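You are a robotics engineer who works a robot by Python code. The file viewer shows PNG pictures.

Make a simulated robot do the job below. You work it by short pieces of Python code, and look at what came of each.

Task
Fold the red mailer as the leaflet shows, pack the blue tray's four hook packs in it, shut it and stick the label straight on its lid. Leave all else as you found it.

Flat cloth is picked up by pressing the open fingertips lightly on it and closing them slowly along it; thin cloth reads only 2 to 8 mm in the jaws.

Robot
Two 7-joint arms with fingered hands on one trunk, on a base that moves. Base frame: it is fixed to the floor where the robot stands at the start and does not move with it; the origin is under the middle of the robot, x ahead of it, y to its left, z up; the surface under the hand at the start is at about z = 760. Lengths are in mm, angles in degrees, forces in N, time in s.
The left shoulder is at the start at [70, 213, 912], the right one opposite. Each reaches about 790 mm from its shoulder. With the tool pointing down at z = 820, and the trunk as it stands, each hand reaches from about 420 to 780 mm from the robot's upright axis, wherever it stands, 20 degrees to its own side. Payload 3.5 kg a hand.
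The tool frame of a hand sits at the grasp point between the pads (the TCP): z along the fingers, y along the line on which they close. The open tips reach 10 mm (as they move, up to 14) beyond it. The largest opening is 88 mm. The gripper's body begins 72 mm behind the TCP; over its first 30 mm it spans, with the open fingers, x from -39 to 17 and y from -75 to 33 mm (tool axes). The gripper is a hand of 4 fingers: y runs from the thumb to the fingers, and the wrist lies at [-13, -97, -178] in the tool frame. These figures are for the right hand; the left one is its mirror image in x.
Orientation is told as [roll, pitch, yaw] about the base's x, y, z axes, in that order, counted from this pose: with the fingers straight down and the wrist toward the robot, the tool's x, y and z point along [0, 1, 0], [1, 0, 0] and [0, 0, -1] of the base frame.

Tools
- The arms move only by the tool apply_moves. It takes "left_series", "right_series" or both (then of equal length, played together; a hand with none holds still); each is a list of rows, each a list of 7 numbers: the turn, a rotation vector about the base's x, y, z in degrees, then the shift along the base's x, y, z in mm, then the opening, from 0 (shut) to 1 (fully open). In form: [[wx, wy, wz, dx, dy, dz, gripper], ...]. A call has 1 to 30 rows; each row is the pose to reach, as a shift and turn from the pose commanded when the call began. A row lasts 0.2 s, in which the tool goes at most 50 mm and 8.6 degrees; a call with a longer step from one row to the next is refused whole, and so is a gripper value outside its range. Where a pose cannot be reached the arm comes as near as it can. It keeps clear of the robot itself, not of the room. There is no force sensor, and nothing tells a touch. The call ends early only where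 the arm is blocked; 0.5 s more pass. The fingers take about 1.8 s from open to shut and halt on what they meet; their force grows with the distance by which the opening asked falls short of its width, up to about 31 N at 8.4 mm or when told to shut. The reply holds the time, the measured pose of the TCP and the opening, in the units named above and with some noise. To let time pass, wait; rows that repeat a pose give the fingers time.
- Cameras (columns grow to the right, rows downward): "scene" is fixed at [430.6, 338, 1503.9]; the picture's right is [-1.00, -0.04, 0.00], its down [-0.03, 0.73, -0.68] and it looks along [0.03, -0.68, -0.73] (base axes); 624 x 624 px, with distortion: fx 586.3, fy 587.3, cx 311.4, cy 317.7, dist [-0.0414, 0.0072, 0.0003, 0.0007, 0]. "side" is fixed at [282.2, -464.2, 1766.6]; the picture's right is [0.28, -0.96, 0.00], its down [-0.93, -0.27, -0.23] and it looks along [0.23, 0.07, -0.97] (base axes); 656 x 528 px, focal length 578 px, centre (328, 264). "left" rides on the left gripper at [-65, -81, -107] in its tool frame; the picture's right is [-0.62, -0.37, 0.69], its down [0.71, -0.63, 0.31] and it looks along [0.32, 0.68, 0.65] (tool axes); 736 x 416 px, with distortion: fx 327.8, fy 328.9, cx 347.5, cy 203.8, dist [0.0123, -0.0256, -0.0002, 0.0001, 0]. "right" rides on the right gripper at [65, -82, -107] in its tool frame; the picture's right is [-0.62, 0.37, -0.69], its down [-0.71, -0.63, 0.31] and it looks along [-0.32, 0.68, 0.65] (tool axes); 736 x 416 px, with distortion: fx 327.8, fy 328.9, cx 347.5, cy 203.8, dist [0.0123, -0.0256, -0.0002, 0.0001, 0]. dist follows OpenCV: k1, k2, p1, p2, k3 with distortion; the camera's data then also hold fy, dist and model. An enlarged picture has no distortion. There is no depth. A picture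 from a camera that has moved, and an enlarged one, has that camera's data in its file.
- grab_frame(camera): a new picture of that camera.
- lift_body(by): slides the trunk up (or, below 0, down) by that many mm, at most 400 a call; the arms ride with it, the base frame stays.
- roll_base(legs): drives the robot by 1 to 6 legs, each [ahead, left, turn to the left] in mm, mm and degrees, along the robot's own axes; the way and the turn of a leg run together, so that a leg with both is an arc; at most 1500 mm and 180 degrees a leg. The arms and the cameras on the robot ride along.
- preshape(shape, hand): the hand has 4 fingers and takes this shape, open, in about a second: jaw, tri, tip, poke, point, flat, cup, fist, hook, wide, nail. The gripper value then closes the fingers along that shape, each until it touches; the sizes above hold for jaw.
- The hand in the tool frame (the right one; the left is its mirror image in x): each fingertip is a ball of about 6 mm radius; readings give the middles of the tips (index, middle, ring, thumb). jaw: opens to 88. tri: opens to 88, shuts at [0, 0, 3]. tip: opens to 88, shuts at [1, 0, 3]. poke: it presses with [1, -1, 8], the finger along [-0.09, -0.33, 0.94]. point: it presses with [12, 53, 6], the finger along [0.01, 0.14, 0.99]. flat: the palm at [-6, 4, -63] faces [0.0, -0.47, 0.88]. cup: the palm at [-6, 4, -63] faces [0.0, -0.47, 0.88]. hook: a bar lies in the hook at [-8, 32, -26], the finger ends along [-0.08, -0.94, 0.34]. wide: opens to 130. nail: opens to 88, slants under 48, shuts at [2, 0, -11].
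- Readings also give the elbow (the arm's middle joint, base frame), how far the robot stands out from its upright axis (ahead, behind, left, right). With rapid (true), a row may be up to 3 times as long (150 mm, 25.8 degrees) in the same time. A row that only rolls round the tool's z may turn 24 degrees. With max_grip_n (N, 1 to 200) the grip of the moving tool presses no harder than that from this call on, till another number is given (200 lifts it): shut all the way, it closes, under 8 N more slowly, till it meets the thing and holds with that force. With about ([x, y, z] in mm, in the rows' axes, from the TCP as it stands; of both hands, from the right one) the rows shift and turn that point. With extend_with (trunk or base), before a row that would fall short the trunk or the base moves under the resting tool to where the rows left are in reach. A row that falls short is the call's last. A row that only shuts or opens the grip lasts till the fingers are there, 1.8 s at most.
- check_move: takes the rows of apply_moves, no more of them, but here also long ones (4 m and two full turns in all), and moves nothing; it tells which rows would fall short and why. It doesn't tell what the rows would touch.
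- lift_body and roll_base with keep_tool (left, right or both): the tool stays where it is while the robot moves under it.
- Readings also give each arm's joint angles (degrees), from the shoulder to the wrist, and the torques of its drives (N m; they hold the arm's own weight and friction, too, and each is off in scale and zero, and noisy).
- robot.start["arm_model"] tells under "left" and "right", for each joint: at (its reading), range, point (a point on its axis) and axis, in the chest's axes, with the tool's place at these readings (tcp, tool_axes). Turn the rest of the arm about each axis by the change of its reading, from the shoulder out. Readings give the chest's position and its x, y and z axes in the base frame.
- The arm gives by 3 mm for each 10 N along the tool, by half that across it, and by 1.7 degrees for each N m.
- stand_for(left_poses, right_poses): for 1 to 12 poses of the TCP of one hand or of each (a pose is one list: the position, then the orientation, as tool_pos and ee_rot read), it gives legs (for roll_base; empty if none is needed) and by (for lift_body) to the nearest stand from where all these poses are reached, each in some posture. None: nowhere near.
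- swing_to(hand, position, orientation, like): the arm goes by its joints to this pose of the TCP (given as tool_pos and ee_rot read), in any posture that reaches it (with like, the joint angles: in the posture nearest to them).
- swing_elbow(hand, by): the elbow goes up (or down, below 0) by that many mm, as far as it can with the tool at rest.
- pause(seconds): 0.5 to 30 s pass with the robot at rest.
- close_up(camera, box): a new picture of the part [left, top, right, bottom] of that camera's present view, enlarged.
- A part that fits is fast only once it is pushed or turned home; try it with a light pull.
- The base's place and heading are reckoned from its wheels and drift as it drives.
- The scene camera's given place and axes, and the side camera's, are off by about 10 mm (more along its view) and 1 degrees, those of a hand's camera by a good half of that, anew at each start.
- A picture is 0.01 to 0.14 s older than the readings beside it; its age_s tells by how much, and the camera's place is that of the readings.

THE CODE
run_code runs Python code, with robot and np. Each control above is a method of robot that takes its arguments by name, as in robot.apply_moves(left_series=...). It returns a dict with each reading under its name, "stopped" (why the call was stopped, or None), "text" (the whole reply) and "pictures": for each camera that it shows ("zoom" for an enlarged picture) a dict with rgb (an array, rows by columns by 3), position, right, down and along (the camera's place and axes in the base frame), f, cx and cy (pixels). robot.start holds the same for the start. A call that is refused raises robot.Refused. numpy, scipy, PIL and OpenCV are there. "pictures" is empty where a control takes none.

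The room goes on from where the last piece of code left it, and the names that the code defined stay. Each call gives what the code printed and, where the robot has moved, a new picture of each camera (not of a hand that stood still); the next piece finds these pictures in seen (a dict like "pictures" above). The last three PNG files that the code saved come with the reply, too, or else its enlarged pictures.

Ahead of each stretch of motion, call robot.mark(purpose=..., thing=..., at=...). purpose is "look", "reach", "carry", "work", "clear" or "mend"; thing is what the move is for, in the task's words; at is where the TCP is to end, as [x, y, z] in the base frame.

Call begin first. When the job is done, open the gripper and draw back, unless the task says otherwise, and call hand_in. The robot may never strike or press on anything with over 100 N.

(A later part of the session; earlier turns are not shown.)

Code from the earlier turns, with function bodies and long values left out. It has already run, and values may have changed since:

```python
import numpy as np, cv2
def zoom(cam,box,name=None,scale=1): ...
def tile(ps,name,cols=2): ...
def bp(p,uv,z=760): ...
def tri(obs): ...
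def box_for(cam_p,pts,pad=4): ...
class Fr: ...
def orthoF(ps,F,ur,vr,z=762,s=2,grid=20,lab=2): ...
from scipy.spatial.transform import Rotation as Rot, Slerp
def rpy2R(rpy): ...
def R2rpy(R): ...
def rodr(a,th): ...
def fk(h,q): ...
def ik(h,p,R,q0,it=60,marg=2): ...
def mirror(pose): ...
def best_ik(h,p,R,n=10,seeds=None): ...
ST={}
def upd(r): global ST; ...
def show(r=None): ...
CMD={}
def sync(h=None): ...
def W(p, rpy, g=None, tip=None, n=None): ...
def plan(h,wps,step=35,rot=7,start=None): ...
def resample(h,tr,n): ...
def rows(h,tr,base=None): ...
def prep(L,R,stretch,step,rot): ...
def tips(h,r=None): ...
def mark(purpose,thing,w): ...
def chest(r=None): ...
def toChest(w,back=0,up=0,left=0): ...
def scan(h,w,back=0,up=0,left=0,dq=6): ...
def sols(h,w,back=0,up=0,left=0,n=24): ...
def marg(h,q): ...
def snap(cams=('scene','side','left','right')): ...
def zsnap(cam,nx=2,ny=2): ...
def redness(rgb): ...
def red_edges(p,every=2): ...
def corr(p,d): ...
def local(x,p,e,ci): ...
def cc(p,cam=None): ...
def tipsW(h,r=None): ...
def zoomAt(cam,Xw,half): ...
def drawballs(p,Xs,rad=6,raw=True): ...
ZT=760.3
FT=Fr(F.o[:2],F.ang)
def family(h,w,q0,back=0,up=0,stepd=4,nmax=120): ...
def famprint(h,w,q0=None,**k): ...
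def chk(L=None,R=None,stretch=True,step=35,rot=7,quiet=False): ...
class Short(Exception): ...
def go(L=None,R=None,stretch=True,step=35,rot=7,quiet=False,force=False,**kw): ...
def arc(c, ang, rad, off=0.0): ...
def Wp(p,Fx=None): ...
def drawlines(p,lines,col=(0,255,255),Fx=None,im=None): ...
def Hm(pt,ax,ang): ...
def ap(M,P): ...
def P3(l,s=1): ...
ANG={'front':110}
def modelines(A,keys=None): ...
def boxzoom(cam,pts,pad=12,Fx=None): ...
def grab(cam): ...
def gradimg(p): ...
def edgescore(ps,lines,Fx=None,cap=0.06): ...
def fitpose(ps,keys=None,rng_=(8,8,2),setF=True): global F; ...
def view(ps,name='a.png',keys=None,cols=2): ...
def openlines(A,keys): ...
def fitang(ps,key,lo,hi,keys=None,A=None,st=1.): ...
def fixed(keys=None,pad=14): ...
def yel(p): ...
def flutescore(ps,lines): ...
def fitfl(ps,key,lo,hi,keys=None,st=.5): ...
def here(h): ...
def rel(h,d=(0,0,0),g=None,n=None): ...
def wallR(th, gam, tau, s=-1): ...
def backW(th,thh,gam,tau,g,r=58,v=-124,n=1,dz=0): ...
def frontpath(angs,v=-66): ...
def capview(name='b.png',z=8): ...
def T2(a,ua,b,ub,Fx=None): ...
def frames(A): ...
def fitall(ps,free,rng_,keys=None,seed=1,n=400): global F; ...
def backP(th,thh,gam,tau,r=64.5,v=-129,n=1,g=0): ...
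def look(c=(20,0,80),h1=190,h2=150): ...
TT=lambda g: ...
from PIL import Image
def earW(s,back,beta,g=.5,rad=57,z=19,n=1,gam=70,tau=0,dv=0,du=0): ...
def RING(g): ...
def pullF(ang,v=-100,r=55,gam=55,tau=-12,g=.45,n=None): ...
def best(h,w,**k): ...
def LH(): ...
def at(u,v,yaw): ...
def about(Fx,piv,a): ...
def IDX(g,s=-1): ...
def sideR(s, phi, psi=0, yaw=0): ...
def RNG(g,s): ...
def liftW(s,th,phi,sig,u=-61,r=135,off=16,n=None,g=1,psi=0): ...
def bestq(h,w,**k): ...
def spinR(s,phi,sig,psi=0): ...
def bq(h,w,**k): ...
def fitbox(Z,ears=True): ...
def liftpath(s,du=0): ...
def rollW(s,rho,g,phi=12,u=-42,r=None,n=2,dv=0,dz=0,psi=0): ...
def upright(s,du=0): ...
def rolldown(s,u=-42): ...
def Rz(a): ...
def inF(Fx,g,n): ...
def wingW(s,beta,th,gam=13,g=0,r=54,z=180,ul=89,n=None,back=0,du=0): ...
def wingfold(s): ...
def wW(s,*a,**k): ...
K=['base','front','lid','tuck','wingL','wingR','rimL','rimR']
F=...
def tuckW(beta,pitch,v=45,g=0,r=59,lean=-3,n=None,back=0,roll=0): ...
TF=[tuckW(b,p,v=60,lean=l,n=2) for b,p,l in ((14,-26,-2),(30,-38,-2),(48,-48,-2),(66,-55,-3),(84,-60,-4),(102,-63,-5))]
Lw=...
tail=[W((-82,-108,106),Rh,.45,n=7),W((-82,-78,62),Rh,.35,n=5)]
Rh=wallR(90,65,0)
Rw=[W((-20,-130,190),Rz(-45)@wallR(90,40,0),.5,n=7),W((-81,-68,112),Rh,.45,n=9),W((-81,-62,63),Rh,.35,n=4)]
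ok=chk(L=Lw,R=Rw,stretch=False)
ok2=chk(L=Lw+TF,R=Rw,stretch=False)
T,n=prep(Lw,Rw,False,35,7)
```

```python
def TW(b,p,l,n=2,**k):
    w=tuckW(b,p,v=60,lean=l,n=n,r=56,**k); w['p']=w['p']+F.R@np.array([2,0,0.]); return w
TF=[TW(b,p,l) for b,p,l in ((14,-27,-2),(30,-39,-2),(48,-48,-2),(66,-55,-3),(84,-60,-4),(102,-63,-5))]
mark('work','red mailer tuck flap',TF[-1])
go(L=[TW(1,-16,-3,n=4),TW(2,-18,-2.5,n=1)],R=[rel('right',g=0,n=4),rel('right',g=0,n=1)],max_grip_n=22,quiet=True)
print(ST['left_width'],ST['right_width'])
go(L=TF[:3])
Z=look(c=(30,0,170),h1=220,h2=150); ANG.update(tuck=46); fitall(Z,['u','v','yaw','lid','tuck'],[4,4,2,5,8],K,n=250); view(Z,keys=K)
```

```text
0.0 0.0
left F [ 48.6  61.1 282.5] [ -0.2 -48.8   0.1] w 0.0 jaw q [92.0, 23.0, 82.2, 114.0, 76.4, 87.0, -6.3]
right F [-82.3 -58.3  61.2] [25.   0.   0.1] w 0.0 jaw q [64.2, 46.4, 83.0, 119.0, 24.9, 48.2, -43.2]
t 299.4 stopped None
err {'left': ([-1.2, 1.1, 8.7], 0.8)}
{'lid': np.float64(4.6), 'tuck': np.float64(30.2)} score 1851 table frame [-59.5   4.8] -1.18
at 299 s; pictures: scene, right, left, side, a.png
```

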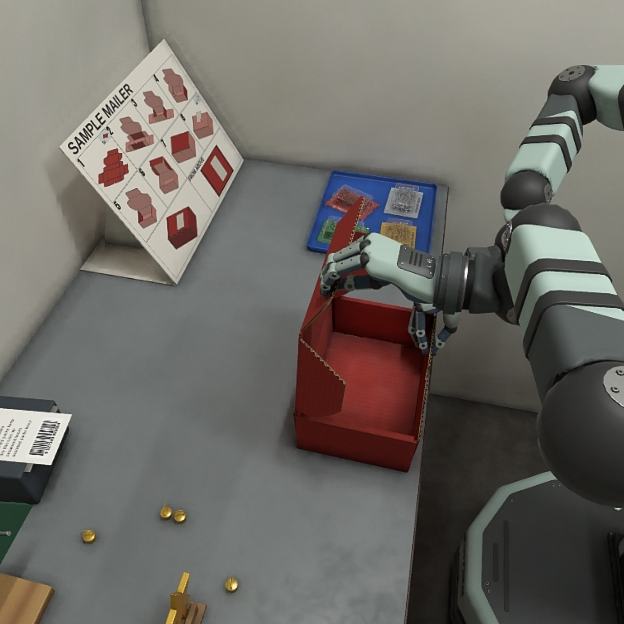

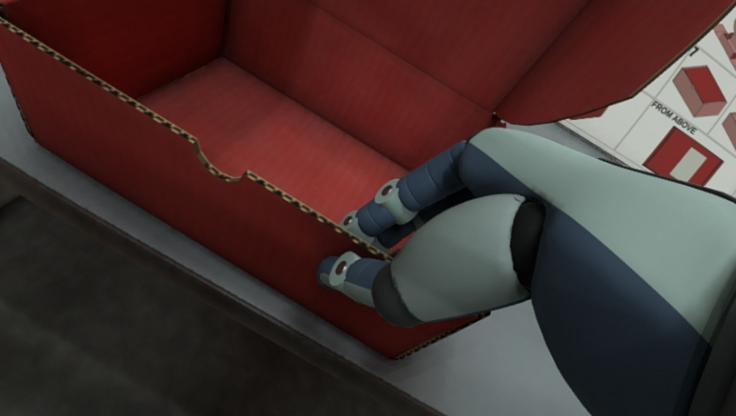

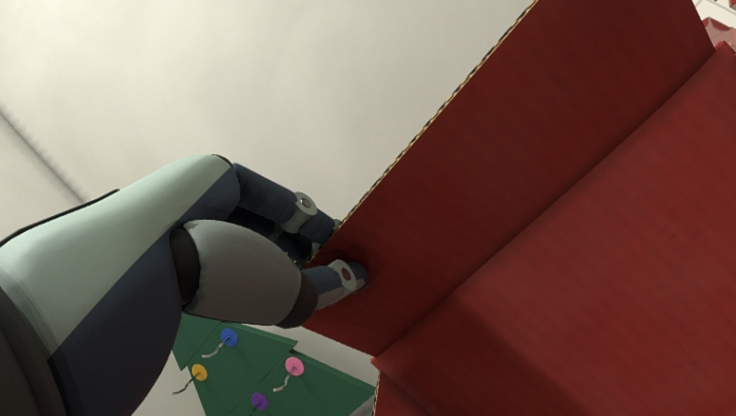

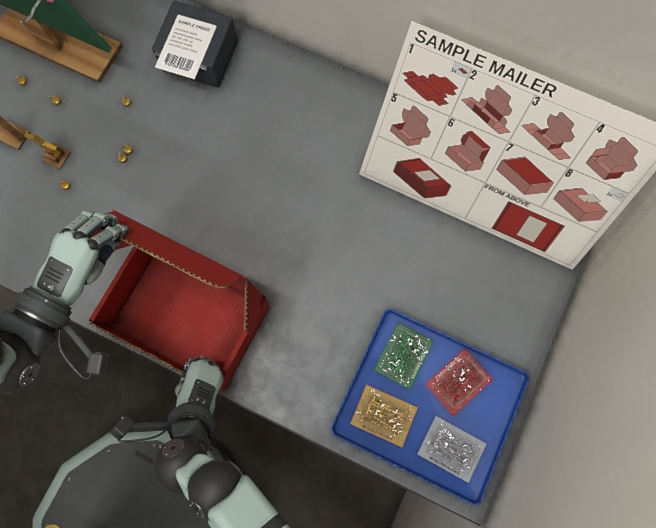

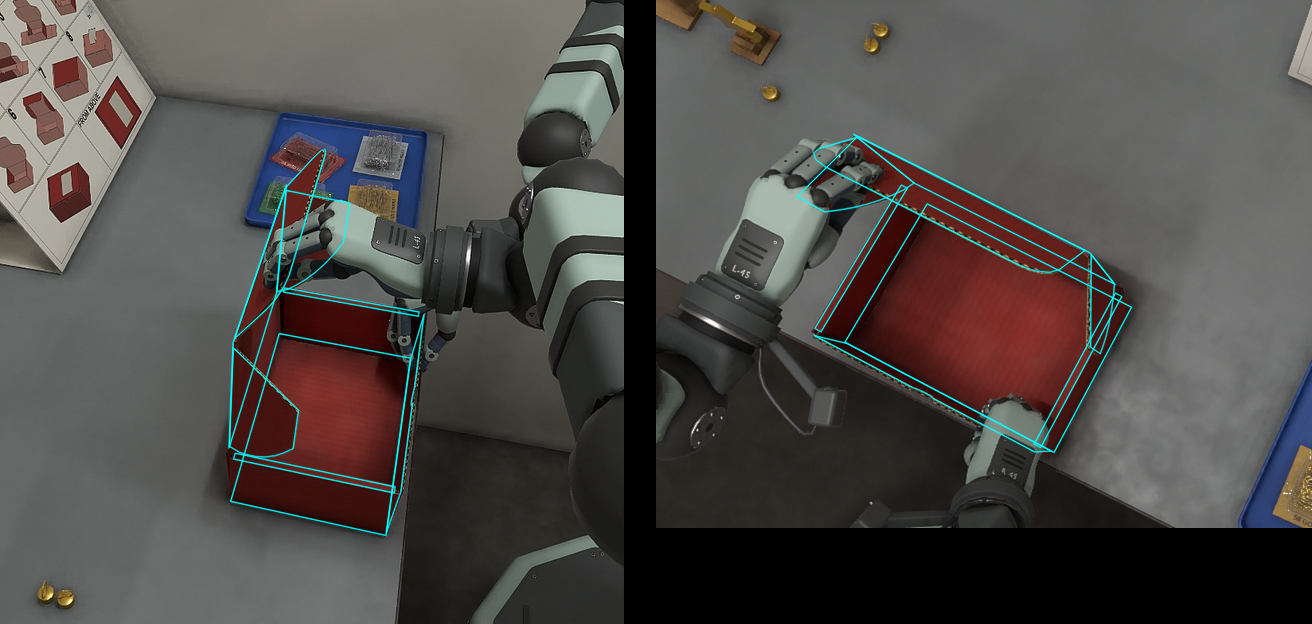

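```python
go(L=TF[3:])
Z=look(c=(30,0,170),h1=220,h2=150); ANG.update(tuck=92,lid=0); fitall(Z,['u','v','yaw','lid','tuck'],[4,4,2,5,8],K,n=250); view(Z,keys=K)
print(tips('left').round(1))
```

```text
left F [ 40.5  59.7 235.9] [ -0.9 -64.6   0.6] w 0.0 jaw q [89.9, 14.9, 60.2, 107.0, 64.3, 110.2, 3.5]
right F [-83.2 -58.9  61.6] [25.1  0.  -0.1] w 0.0 jaw q [64.3, 46.3, 83.0, 119.1, 24.9, 48.3, -43.1]
t 301.1 stopped None
err {'left': ([-1.5, 1.1, 8.9], 1.6)}
{'lid': np.float64(-2.0), 'tuck': np.float64(90.7)} score 1787 table frame [-58.9   3.3] -2.11
[[ 44.9  56.2 239.4]
 [ 45.8  68.8 241.4]
 [ 39.5  84.6 242. ]
 [ 38.4  60.8 230.6]]
at 301 s; pictures: scene, left, side, a.png
```

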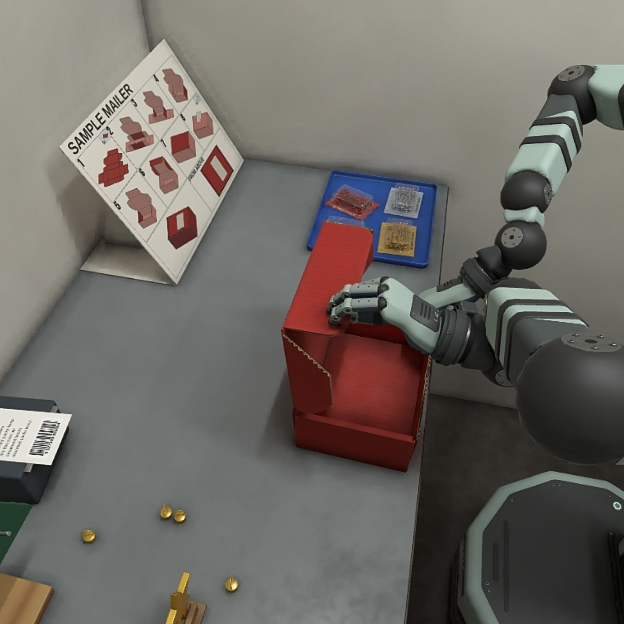

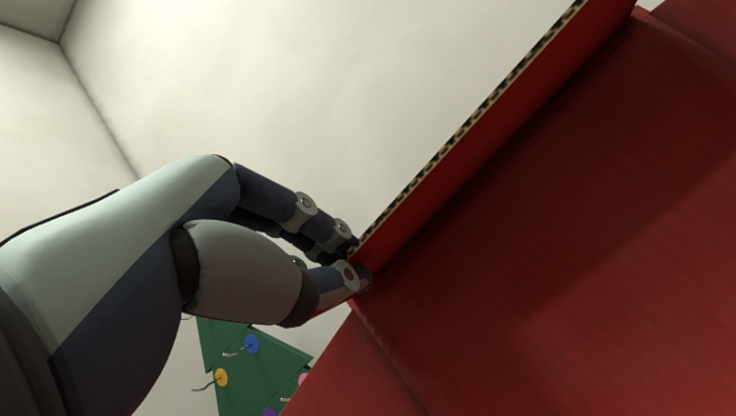

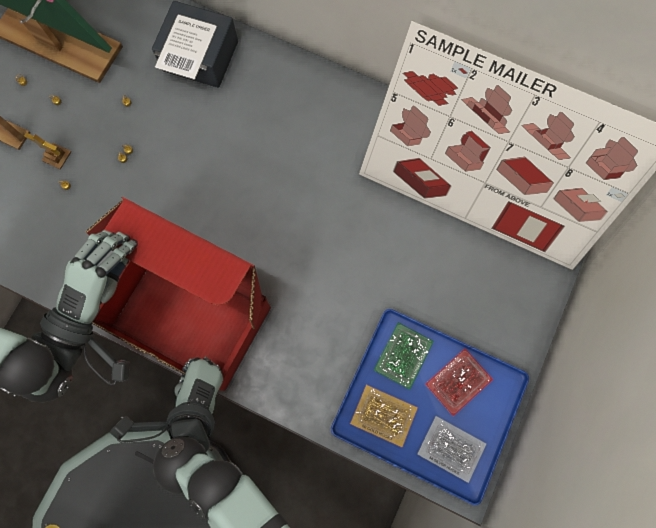

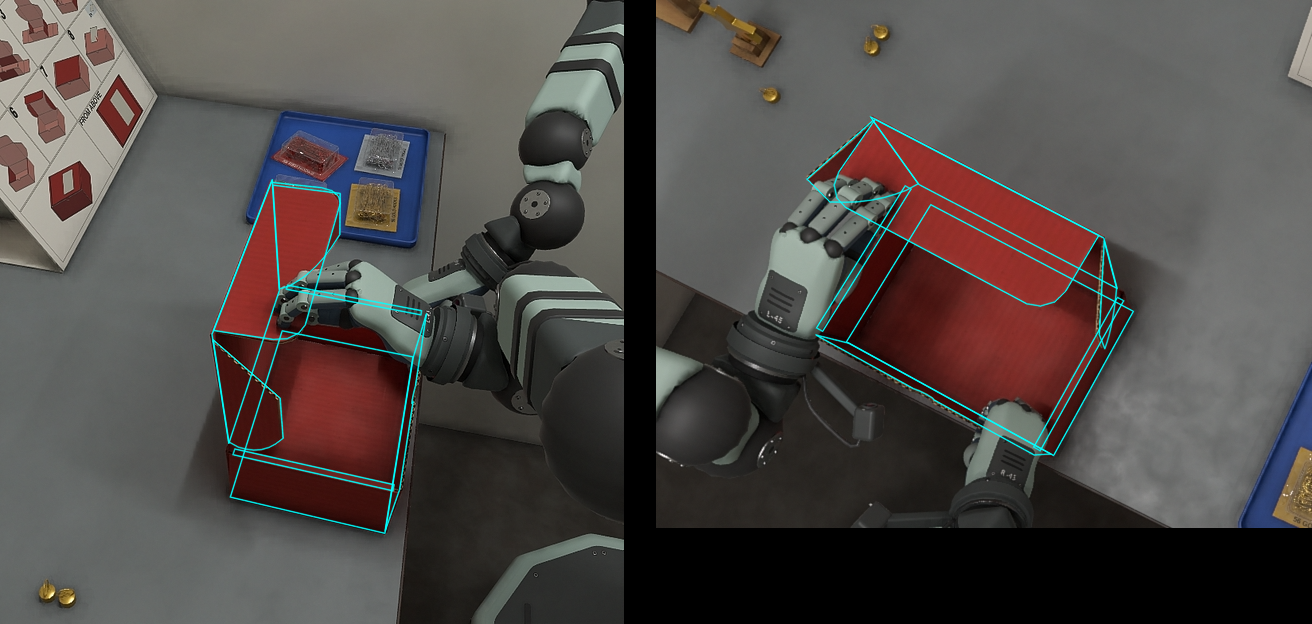

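```python
w=rel('left',(-1,0,-17),g=.18,n=3); mark('work','red mailer tuck flap',w); go(L=[w],max_grip_n=200)
Z=look(c=(30,0,170),h1=220,h2=150); ANG.update(tuck=102); fitall(Z,['lid','tuck'],[5,8],K,n=120); view(Z,keys=K)
PS=zoom('side',[345,315,530,500]); PS['cam']='side'
PC=zoom('scene',[315,160,435,280]); PC['cam']='scene'
tile([PS,PC],'b.png')
```

```text
left F [ 38.2  62.  213.7] [ -0.5 -63.5   1.2] w 15.8 jaw q [88.4, 13.3, 57.7, 104.9, 63.4, 110.2, 5.2]
right F [-82.7 -59.3  61.1] [25.1  0.1  0.8] w 0.0 jaw q [64.3, 46.3, 83.0, 119.2, 25.1, 48.4, -42.9]
t 302.2 stopped None
err {'left': ([-1.2, 1.2, 3.7], 0.6)}
{'lid': np.float64(-2.4), 'tuck': np.float64(109.5)} score 1728 table frame [-58.9   3.3] -2.11
at 303 s; pictures: scene, left, side, a.png, b.png
```

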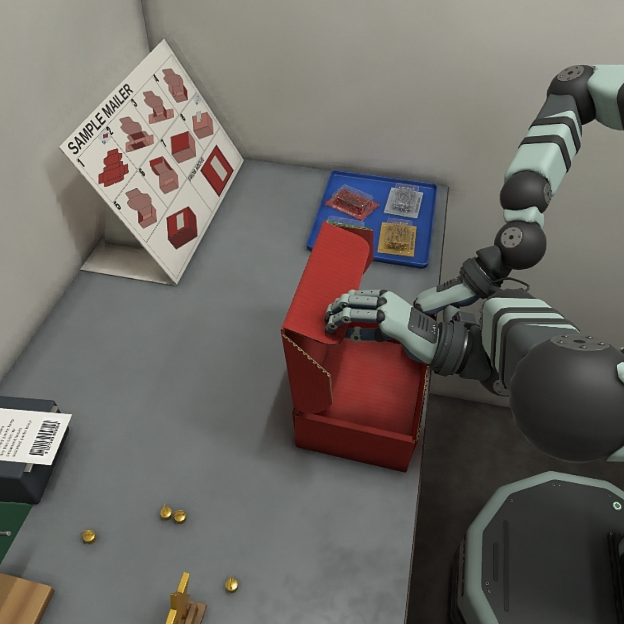

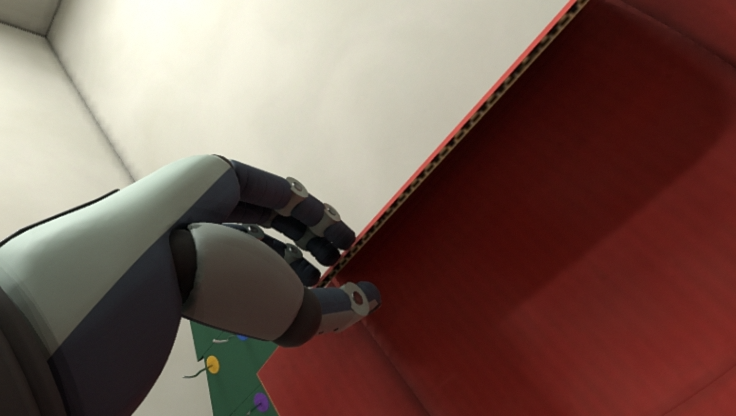

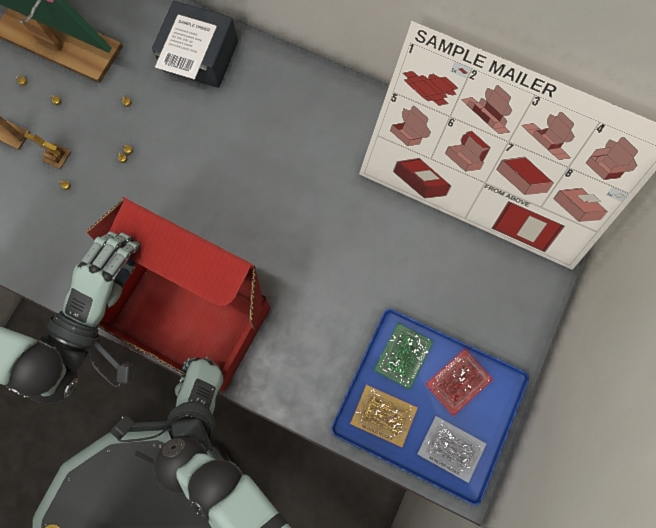

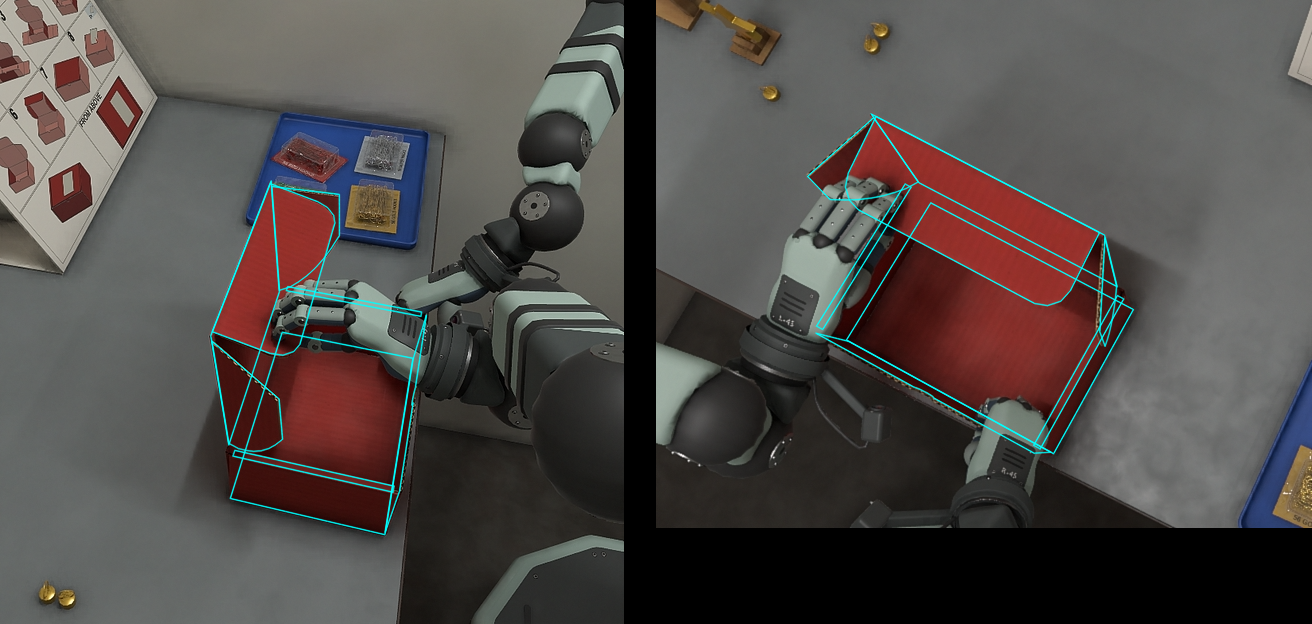

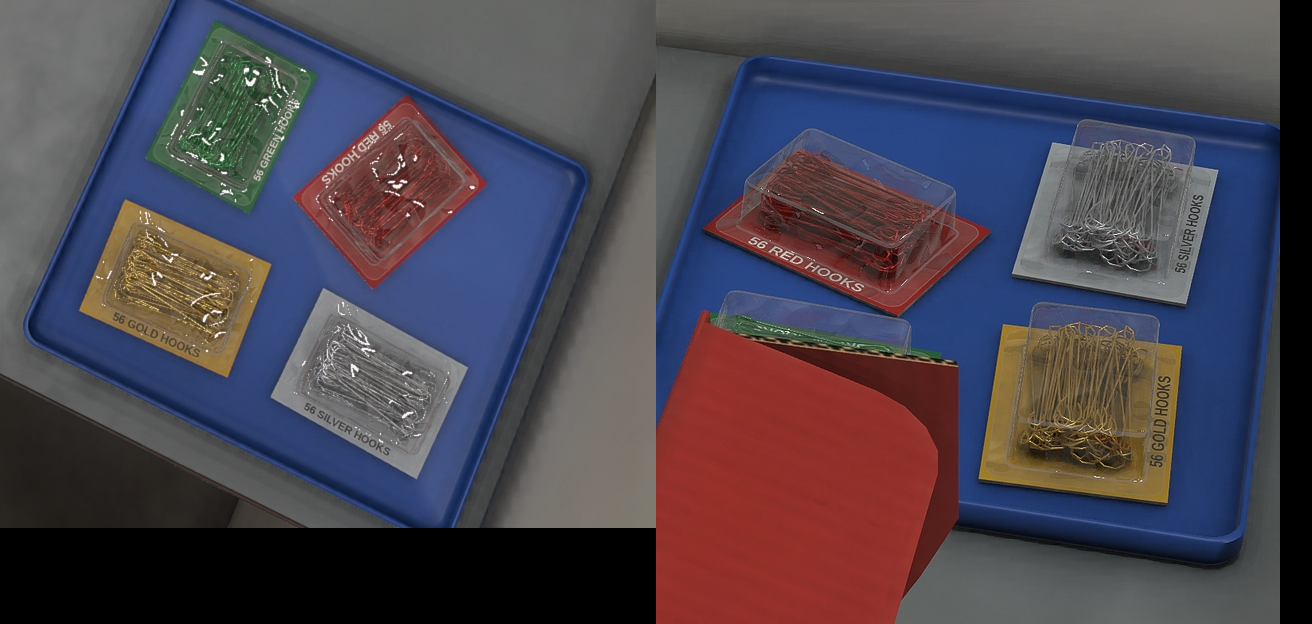

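```python
Lw=[rel('left',(0,0,22),g=.5,n=3),rel('left',(-48,8,42),g=.5,n=3),W((-25,175,255),(-12,-40,-12),.6,n=6)]
mark('clear','red mailer tuck flap',Lw[-1]); go(L=Lw)
Z=look(c=(30,0,170),h1=220,h2=150); ANG.update(tuck=76,lid=-1); fitall(Z,['u','v','yaw','lid','tuck'],[3,3,1,4,10],K,n=250); fitall(Z,['wingL','wingR'],[5,5],['wingL','wingR'],n=80); view(Z,keys=K)
for nm,a,b in (('gold NL',(80,310),(511,503)),('gold FL',(126,199),(322,478)),('gold FR',(271,263),(347,324)),('gold NR',(229,376),(525,343)),
 ('silver NL',(271,398),(530,303)),('silver FL',(325,288),(356,274)),('silver FR',(467,367),(396,142)),('silver NR',(417,479),(562,169)),
 ('red a',(293,197),(246,315)),('red b',(404,95),(47,231)),('red d',(374,288),(336,232))):
    print(nm,T2(PS,a,PC,b,FT))
```

```text
12 rows: left hand would fall short: row 12 (row 12: the arm would meet the robot's body; short by 9.0 mm and 3.0 degrees; another posture of the arm reaches the last pose; with extend_with the robot looks for a place from which the rows are in reach)
Traceback (most recent call last):
  File "code124", line 3, in <module>
    mark('clear','red mailer tuck flap',Lw[-1]); go(L=Lw)
                                                 ~~^^^^^^
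  File "code21", line 12, in go
    if not force and not chk(L,R,stretch,step,rot,quiet=True): raise Short('not in reach; nothing moved')
                                                               ^^^^^^^^^^^^^^^^^^^^^^^^^^^^^^^^^^^^^^^^^^
Short: not in reach; nothing moved
at 303 s; pictures: scene, side
```

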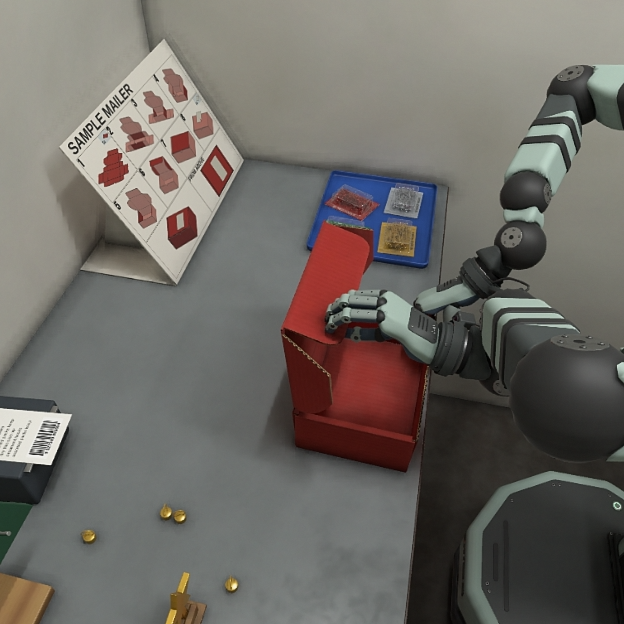

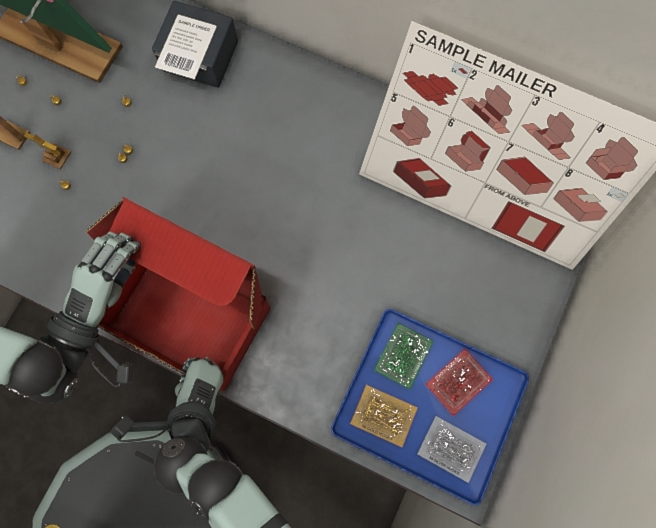

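```python
Lw=[rel('left',(0,0,22),g=.5,n=3),W((-8,70,258),(0,-48,0),.5,n=3)]
mark('clear','red mailer tuck flap',Lw[-1]); go(L=Lw)
Z=look(c=(30,0,170),h1=220,h2=150); ANG.update(tuck=76,lid=-1); fitall(Z,['u','v','yaw','lid','tuck'],[3,3,1,4,10],K,n=250); fitall(Z,['wingL','wingR'],[5,5],['wingL','wingR'],n=80); view(Z,keys=K)
for nm,a,b in (('gold NL',(80,310),(511,503)),('gold FL',(126,199),(322,478)),('gold FR',(271,263),(347,324)),('gold NR',(229,376),(525,343)),
 ('silver NL',(271,398),(530,303)),('silver FL',(325,288),(356,274)),('silver FR',(467,367),(396,142)),('silver NR',(417,479),(562,169)),
 ('red a',(293,197),(246,315)),('red b',(404,95),(47,231)),('red d',(374,288),(336,232))):
    print(nm,T2(PS,a,PC,b,FT))
```

```text
left F [-12.2  72.  258.8] [ -0.5 -47.7   0.7] w 44.5 jaw q [80.7, 33.0, 87.2, 128.6, 55.0, 97.0, -32.9]
right F [-83.1 -58.7  61.2] [25.1  0.1  0.8] w 0.0 jaw q [64.3, 46.4, 83.0, 119.3, 25.0, 48.4, -43.0]
t 304.2 stopped None
err {'left': ([-4.2, 2.0, 0.8], 0.6)}
{'lid': np.float64(-2.3), 'tuck': np.float64(74.8)} score 1835 table frame [-58.7   2.3] -2.63
{'wingL': np.float64(66.2), 'wingR': np.float64(66.0)} score 314 table frame [-58.7   2.3] -2.63
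gold NL (array([-101.8, -327.6,    4. ]), array([0.3, 0.3]))
gold FL (array([ -32. , -325.3,    4.3]), array([0.1, 0.1]))
gold FR (array([ -28.9, -417.9,    5.2]), array([0.3, 0.3]))
gold NR (array([ -98. , -421.2,    5.9]), array([0.4, 0.4]))
silver NL (array([ -98.1, -448.3,    5. ]), array([0.1, 0.1]))
silver FL (array([ -28.1, -452.5,    3.9]), array([0.2, 0.2]))
silver FR (array([ -33.2, -544.1,    5.8]), array([0.1, 0.1]))
silver NR (array([-102.7, -541.3,    5.6]), array([0., 0.]))
red a (array([  11.2, -414.5,    5.2]), array([0.9, 0.9]))
red b (array([  97. , -451.1,    4.3]), array([0.4, 0.4]))
red d (array([ -16.1, -478.5,    3.8]), array([0.7, 0.7]))
at 304 s; pictures: scene, left, side, a.png
```

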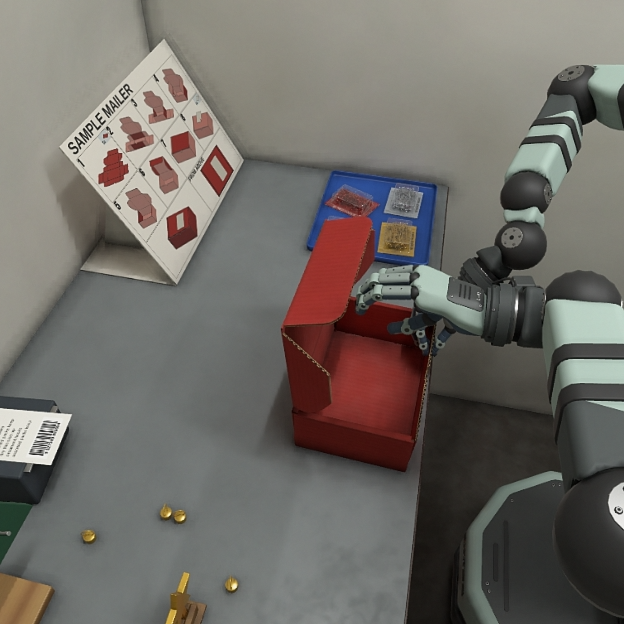

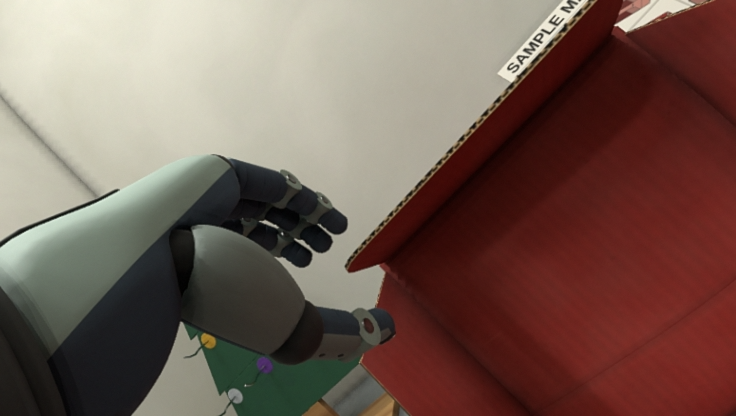

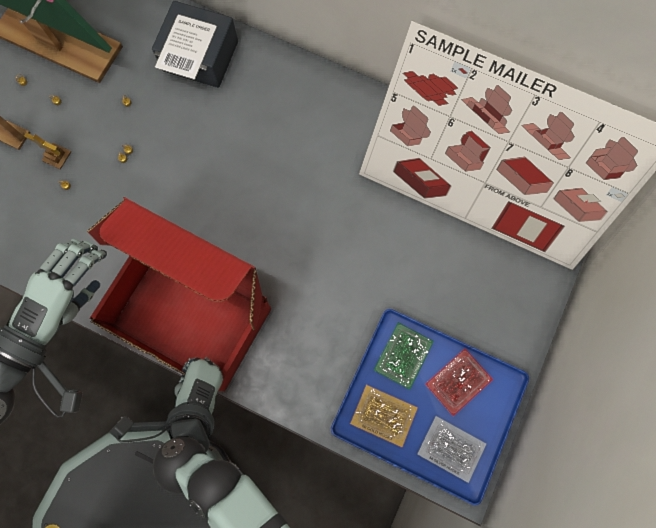

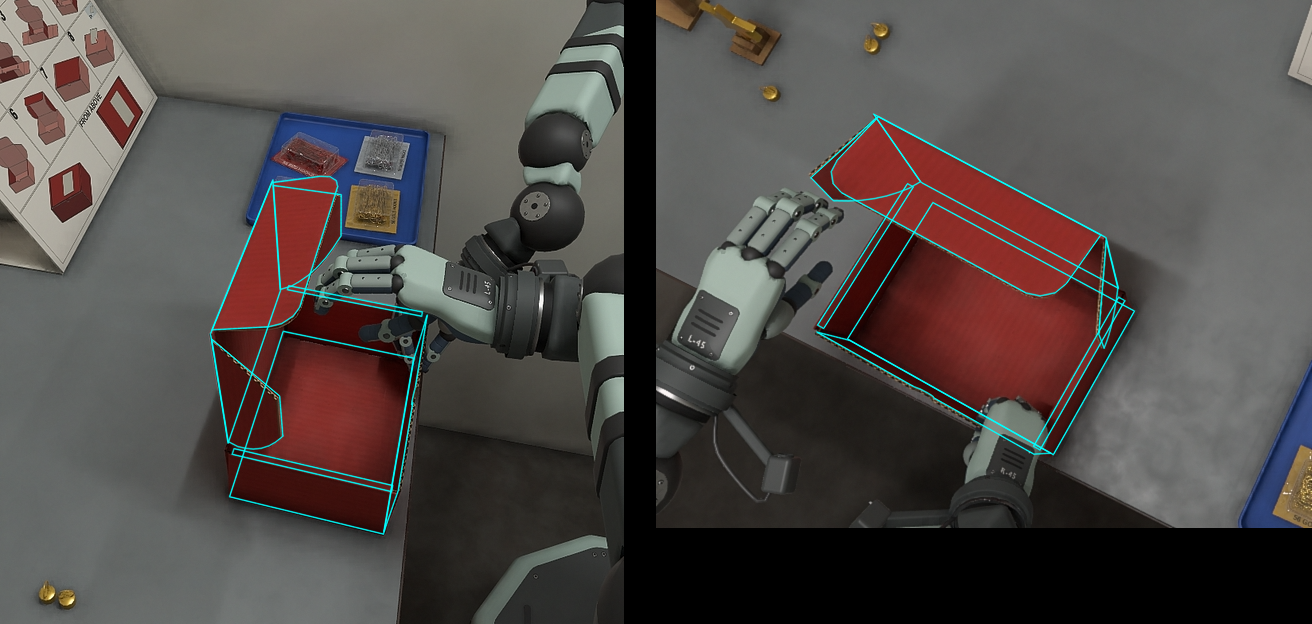

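```python
g1=zoom('side',[350,378,430,452]); g1['cam']='side'
g2=zoom('scene',[372,210,424,262]); g2['cam']='scene'
r1=zoom('side',[420,345,500,419]); r1['cam']='side'
r2=zoom('scene',[322,172,384,234]); r2['cam']='scene'
tile([g1,g2,r1,r2],'a.png')
PS=zoom('side',[345,315,530,500]); PS['cam']='side'
```

```text
at 304 s; pictures: a.png
```

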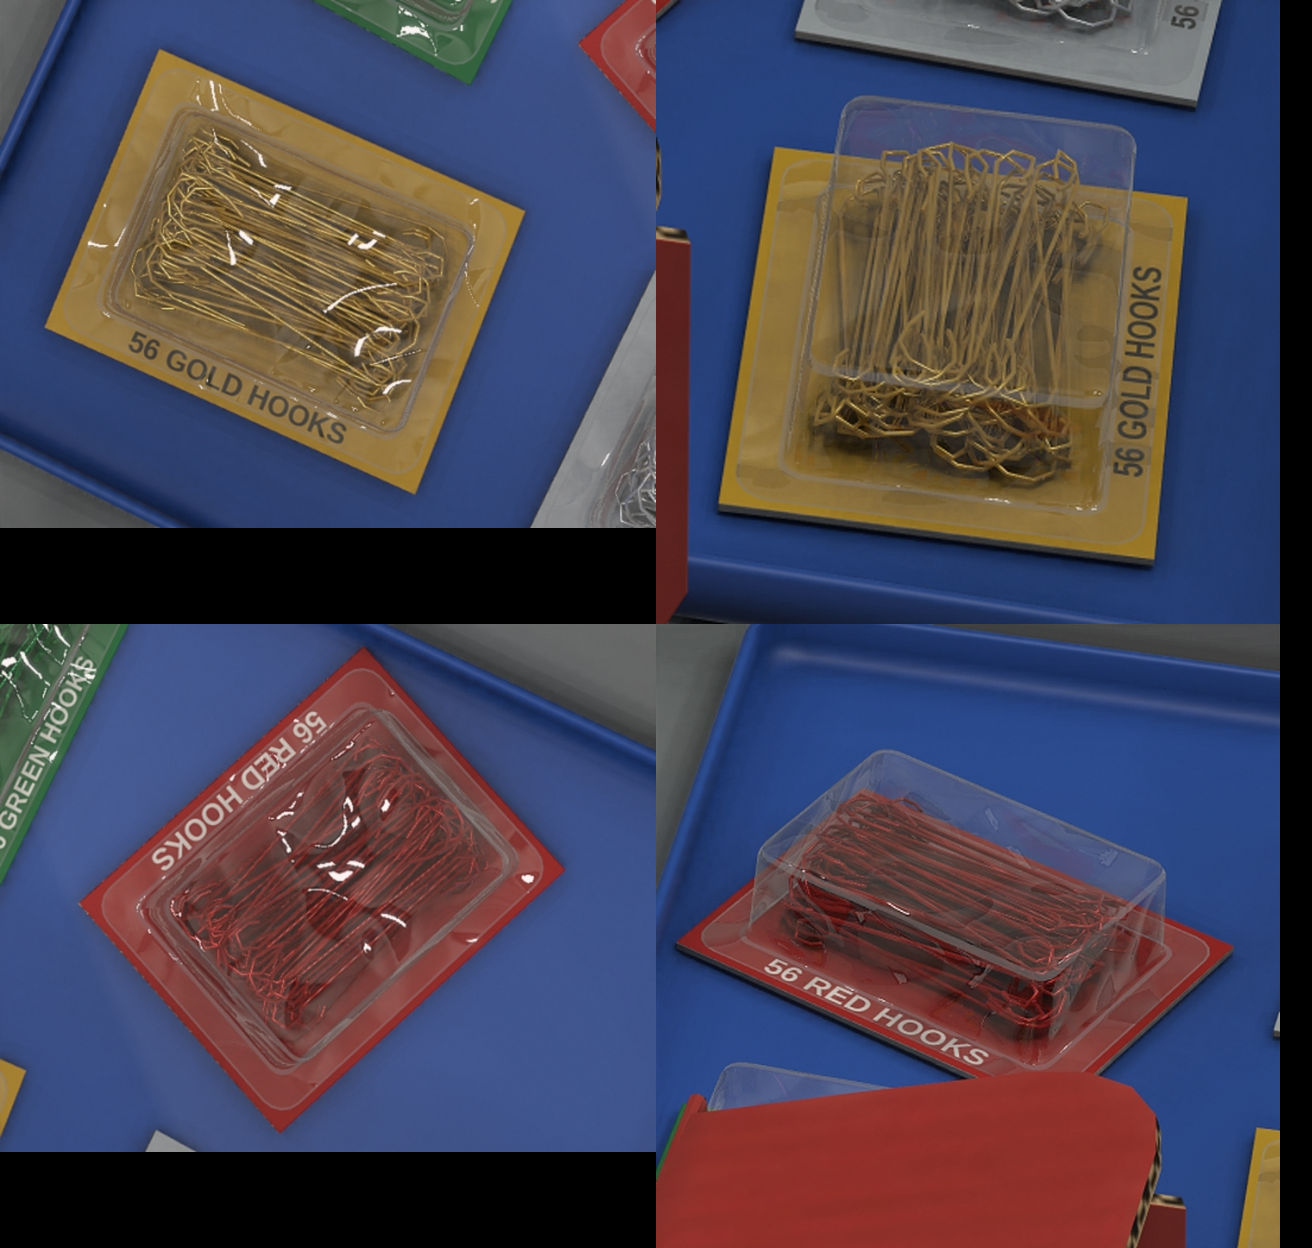

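```python
def onz(p,uv,z): return FT.l(bp(cc(p),uv,ZT+z))-[0,0,ZT]
PK={}
for nm,pts in dict(gold=[(80,310),(126,199),(271,263),(229,376)],silver=[(271,398),(325,288),(467,367),(417,479)],red=[(293,197),(404,95),(489,182),(374,288)],green=[(145,158),(216,21),(318,73),(250,213)]).items():
    X=np.array([onz(PS,q,5)[:2] for q in pts]); c=X.mean(0)
    e1=(X[1]-X[0]+X[2]-X[3])/2; e2=(X[3]-X[0]+X[2]-X[1])/2
    sh=e1 if np.linalg.norm(e1)<np.linalg.norm(e2) else e2
    a=np.degrees(np.arctan2(sh[1],sh[0])); PK[nm]=(c,a); print(nm,c.round(1),'short axis',round(a,1),np.linalg.norm(e1).round(1),np.linalg.norm(e2).round(1))
c,a=PK['gold']; Fg=Fr(FT.w([c[0],c[1],0])[:2],FT.ang+a)
for z in (26,29,32,35):
    print(z,[ (Fg.l(bp(cc(g2),q,ZT+z))[:2]).round(1).tolist() for q in ((186,93),(482,130),(459,410),(150,370))])
print('foot',[(Fg.l(bp(cc(g2),q,ZT+5))[:2]).round(1).tolist() for q in ((121,477),(453,514))],[(Fg.l(bp(cc(g1),q,ZT+5))[:2]).round(1).tolist() for q in ((184,101),(482,232),(400,440),(97,303))])
for k,(u,v) in dict(rimL=((25,325),0),).items(): pass
print('tray',[onz(PS,q,15).round(0).tolist() for q in ((24,340),(592,170),(452,528))])
```

```text
gold [ -64.9 -373. ] short axis 2.4 69.3 93.3
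silver [ -65.5 -496.6] short axis -2.8 70.0 92.7
red [  40.9 -465.1] short axis -112.4 93.1 69.9
green [  40.5 -362.5] short axis -91.9 93.8 69.2
26 [[23.9, -35.6], [-25.2, -35.0], [-25.5, 37.9], [23.6, 37.3]]
29 [[23.9, -31.6], [-25.0, -31.0], [-25.3, 41.6], [23.6, 41.0]]
32 [[23.9, -27.6], [-24.8, -27.0], [-25.1, 45.3], [23.6, 44.7]]
35 [[23.9, -23.6], [-24.6, -23.0], [-24.9, 48.9], [23.6, 48.4]]
foot [[25.8, 39.3], [-27.5, 38.3]] [[25.6, 36.8], [25.4, -39.1], [-26.0, -38.6], [-25.3, 38.1]]
tray [[-130.0, -305.0, 15.0], [102.0, -567.0, 15.0], [-118.0, -567.0, 15.0]]
at 304 s; pictures: none, as the robot has not moved
```

```python
def WT(p,rpy,g=None,tip=None,n=None):
    global F
    Fk=F; F=FT
    try: return W(p,rpy,g,tip,n)
    finally: F=Fk
def chest2FT(x):
    return FT.l(np.array(ST['chest position'])+np.array(ST['chest axes']).T@x)-[0,0,ZT]
print('elbow now',FT.l(np.array(ST['right_elbow']))-[0,0,ZT])
for nm,yaw in (('gold',2),('silver',-3),('green',-2),('red',-22)):
    c,a=PK[nm]; w=WT((c[0],c[1],18),(0,0,yaw)); fam=family('right',w,[90,40,50,100,0,20,0]); seen_=set(); print(nm)
    for m,q,pts in fam:
        key=int(q[2]//25)
        if m>0 and key not in seen_: seen_.add(key); print('  ',int(m),np.round(q),'elbow',np.round(chest2FT(pts[3])))
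```

```text
elbow now [-318.33184327 -400.43338777  320.9       ]
gold
   54 [105.  48.  16.  89.  -2.  13. -52.] elbow [-314. -419.  447.]
   55 [107.  32.  -6.  89. -18.  15. -35.] elbow [-270. -363.  466.]
   38 [102.  15. -26.  87. -33.  21. -18.] elbow [-236. -295.  455.]
   20 [ 89.  -3. -53.  85. -50.  35.   6.] elbow [-220. -213.  399.]
   11 [ 75. -12. -76.  83. -57.  47.  24.] elbow [-232. -172.  340.]
   7 [  56.  -16. -104.   83.  -55.   63.   52.] elbow [-271. -151.  263.]
   9 [  34.  -14. -126.   88.  -21.   76.  103.] elbow [-337. -156.  190.]
   4 [  27.   60.  143.   86.   40.   25. -100.] elbow [-421. -450.  287.]
   22 [ 38.  64. 124.  87.  35.  22. -93.] elbow [-411. -459.  314.]
   50 [ 57.  67.  96.  88.  28.  18. -84.] elbow [-395. -464.  348.]
   55 [ 77.  66.  68.  89.  21.  16. -76.] elbow [-377. -461.  379.]
   55 [ 89.  62.  50.  89.  15.  14. -70.] elbow [-361. -455.  401.]
silver
   67 [ 99.  56.  16.  70.  -6.  -4. -54.] elbow [-341. -442.  423.]
   61 [101.  44.  -7.  68. -23.   0. -35.] elbow [-304. -410.  433.]
   45 [ 96.  31. -27.  65. -38.   8. -16.] elbow [-270. -369.  421.]
   32 [ 84.  18. -55.  61. -52.  26.  10.] elbow [-246. -316.  377.]
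   28 [ 73.  10. -76.  60. -55.  43.  30.] elbow [-245. -285.  333.]
   27 [  58.    5. -101.   63.  -47.   62.   60.] elbow [-266. -258.  271.]
   8 [  30.   15. -126.   65.   38.   68.  164.] elbow [-362. -302.  188.]
   3 [  31.   63.  144.   65.   41.   11. -109.] elbow [-419. -457.  304.]
   31 [ 45.  68. 116.  67.  32.   4. -97.] elbow [-411. -467.  336.]
   49 [ 57.  69.  97.  68.  27.   2. -91.] elbow [-404. -469.  353.]
   65 [ 75.  68.  69.  69.  18.  -1. -81.] elbow [-390. -468.  377.]
   67 [ 90.  64.  41.  70.   8.  -3. -69.] elbow [-370. -461.  401.]
green
   54 [ 93.  32.  21.  60.   2.  -1. -36.] elbow [-259. -351.  410.]
   44 [ 95.  21.  -2.  60. -12.   0. -16.] elbow [-241. -313.  418.]
   30 [ 91.   8. -33.  57. -29.   8.  12.] elbow [-225. -258.  400.]
   22 [ 83.  -1. -56.  54. -38.  18.  33.] elbow [-225. -224.  371.]
   16 [ 74.  -6. -80.  53. -42.  31.  54.] elbow [-233. -201.  334.]
   14 [  63.   -8. -103.   54.  -39.   43.   76.] elbow [-249. -189.  293.]
   16 [  49.   -6. -128.   58.  -26.   56.  108.] elbow [-281. -194.  241.]
   0 [  45.   38.  146.   53.   42.   30. -119.] elbow [-329. -374.  268.]
   27 [  55.   44.  120.   54.   38.   19. -101.] elbow [-319. -389.  301.]
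   51 [ 67.  46.  92.  56.  32.  11. -84.] elbow [-307. -394.  334.]
   55 [ 75.  45.  74.  57.  27.   6. -73.] elbow [-297. -392.  356.]
   57 [ 86.  40.  47.  59.  16.   1. -56.] elbow [-280. -379.  386.]
red
   42 [ 87.  34.  22.  44.   9.  -7. -24.] elbow [-267. -360.  382.]
   42 [89. 27. -2. 45. -5. -7. -2.] elbow [-254. -337.  387.]
   39 [ 85.  17. -32.  42. -22.  -2.  28.] elbow [-242. -305.  372.]
   34 [ 79.  12. -56.  38. -31.   6.  51.] elbow [-240. -288.  351.]
   31 [ 72.   8. -80.  36. -36.  17.  74.] elbow [-244. -275.  328.]
   29 [  64.    6. -103.   37.  -35.   30.   96.] elbow [-252. -264.  301.]
   16 [  52.    7. -130.   41.  -24.   45.  128.] elbow [-276. -264.  259.]
   2 [  51.   39.  145.   37.   35.   30. -115.] elbow [-316. -377.  289.]
   28 [ 59.  42. 118.  36.  36.  19. -95.] elbow [-307. -383.  313.]
   35 [ 68.  43.  91.  38.  33.   9. -76.] elbow [-298. -384.  334.]
   37 [ 74.  42.  73.  39.  29.   3. -63.] elbow [-292. -383.  348.]
   40 [ 82.  39.  47.  42.  20.  -3. -44.] elbow [-281. -375.  367.]
at 304 s; pictures: none, as the robot has not moved
```

```python
def packW(nm,z,yaw,g,n=None,dx=-6):
    c,a=PK[nm]; return WT((c[0]+1,c[1]-2,z),(0,0,yaw),g,tip=(dx,0,0),n=n)
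Lw=[W((-8,105,285),(-4,-25,-8),.6,n=4),W((35,215,290),(-10,-5,-35),.8,n=7)]
Rw=[rel('right',(0,0,2),g=.3,n=3),W((-82,-68,112),wallR(90,68,0),.45,n=2),WT((-100,-240,118),(10,0,0),.75,n=5),packW('gold',62,2.4,.85,n=5),packW('gold',20,2.4,.85,n=3)]
ok=chk(L=Lw,R=Rw,stretch=False)
if ok:
    mark('reach','gold hook pack',Rw[-1]); go(L=Lw,R=Rw,stretch=False,max_grip_n=200)
    print((FT.l(tipsW('right'))-[0,0,ZT]).round(1))
```

```text
18 rows: every row is in reach
left F [ 34.5 212.3 290.6] [-10.2  -5.  -34.6] w 70.6 jaw q [90.8, 51.5, 110.1, 84.6, 68.7, -9.5, -87.6]
right F [  11.3 -368.6   18.6] [0.3 0.2 5.2] w 76.2 jaw q [69.7, 66.9, 80.2, 90.0, 24.9, 17.5, -79.0]
t 309.6 stopped None
err {'left': ([-0.5, -2.7, 0.6], 0.4), 'right': ([-0.3, 2.6, -1.4], 0.4)}
[[ -21.2 -359.3   15.3]
 [ -20.8 -374.4   15. ]
 [ -19.6 -387.1   18.4]
 [-109.8 -367.9   15.5]]
at 310 s; pictures: scene, right, left, side
```

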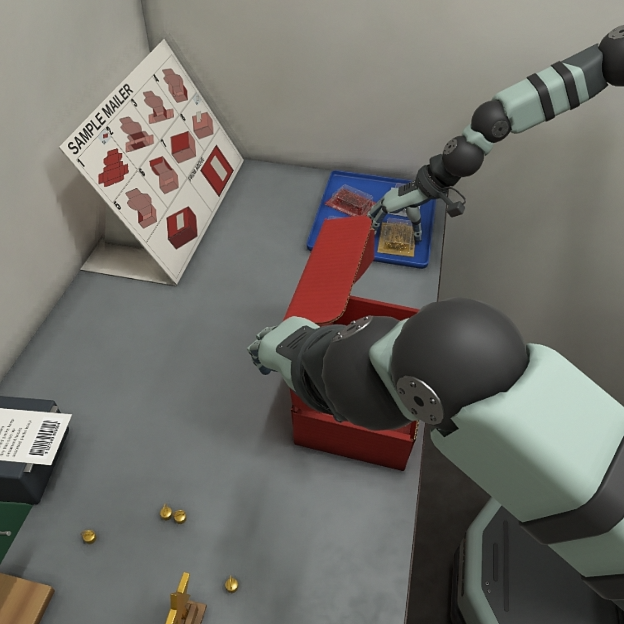

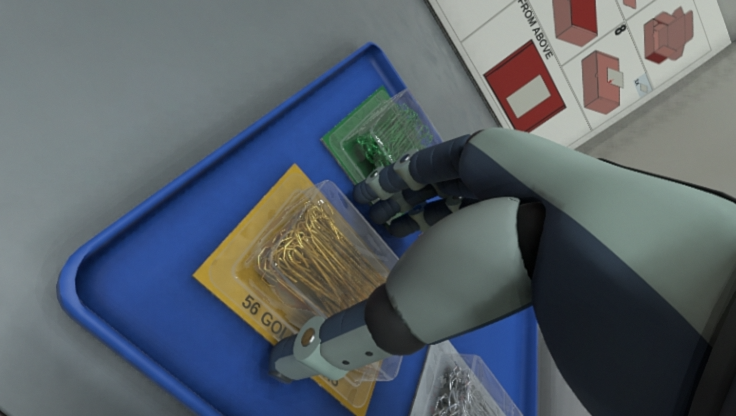

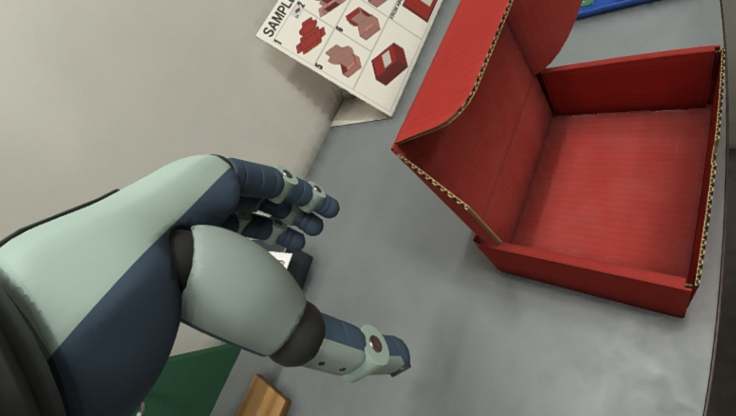

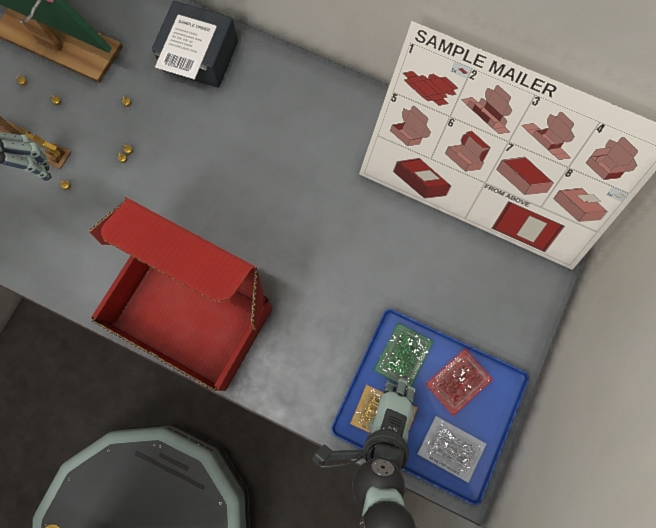

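```python
Zs=[zoomAt('side',Wp((20,0,100)),130),boxzoom('left',[(-85,-120,0),(85,-120,0),(-85,120,0),(85,120,0),(100,0,240)],pad=5)]
fitall(Zs,['u','v','yaw'],[3,3,1.5],['base','front','rimL','rimR','lid','tuck'],n=150)
def putW(u,v,z,g=None,n=None,yaw=0): return W((u,v-2,z),(0,0,yaw),g,tip=(-6,0,0),n=n)
def carry(nm,yaw,v,z,u=8):
    return [packW(nm,30,yaw,0,n=2),packW(nm,75,yaw,0,n=2),W((-42,-215,122),(0,0,0),0),W((-40,min(v,0)-25,122),(0,0,0),0),putW(u-8,v,112,0),putW(u,v,z+22,0,n=3),putW(u,v,z,0,n=2)]
C=carry('gold',2.4,48,20.5)
if chk(R=C):
    mark('carry','gold hook pack',C[-1])
    go(R=[rel('right',g=0,n=1)],max_grip_n=10); 
    go(R=C[:2],quiet=True); print('width',ST['right_width'])
    Image.fromarray(robot.grab_frame(camera='right')['pictures']['right']['rgb']).save('a.png')
```

```text
{} score 1565 table frame [-57.1   2.2] -2.85
23 rows: every row is in reach
left F [ 32.  212.4 290.6] [-10.2  -5.  -34.4] w 70.6 jaw q [90.8, 51.5, 110.1, 84.6, 68.7, -9.5, -87.6]
right F [  11.  -369.3   18. ] [0.3 0.4 5.4] w 49.4 jaw q [69.7, 67.0, 80.1, 90.0, 24.8, 17.5, -79.0]
t 311.5 stopped None
err {'right': ([-0.3, 1.9, -2.0], 0.5)}
width 43.3
at 313 s; pictures: scene, right, side, a.png
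```

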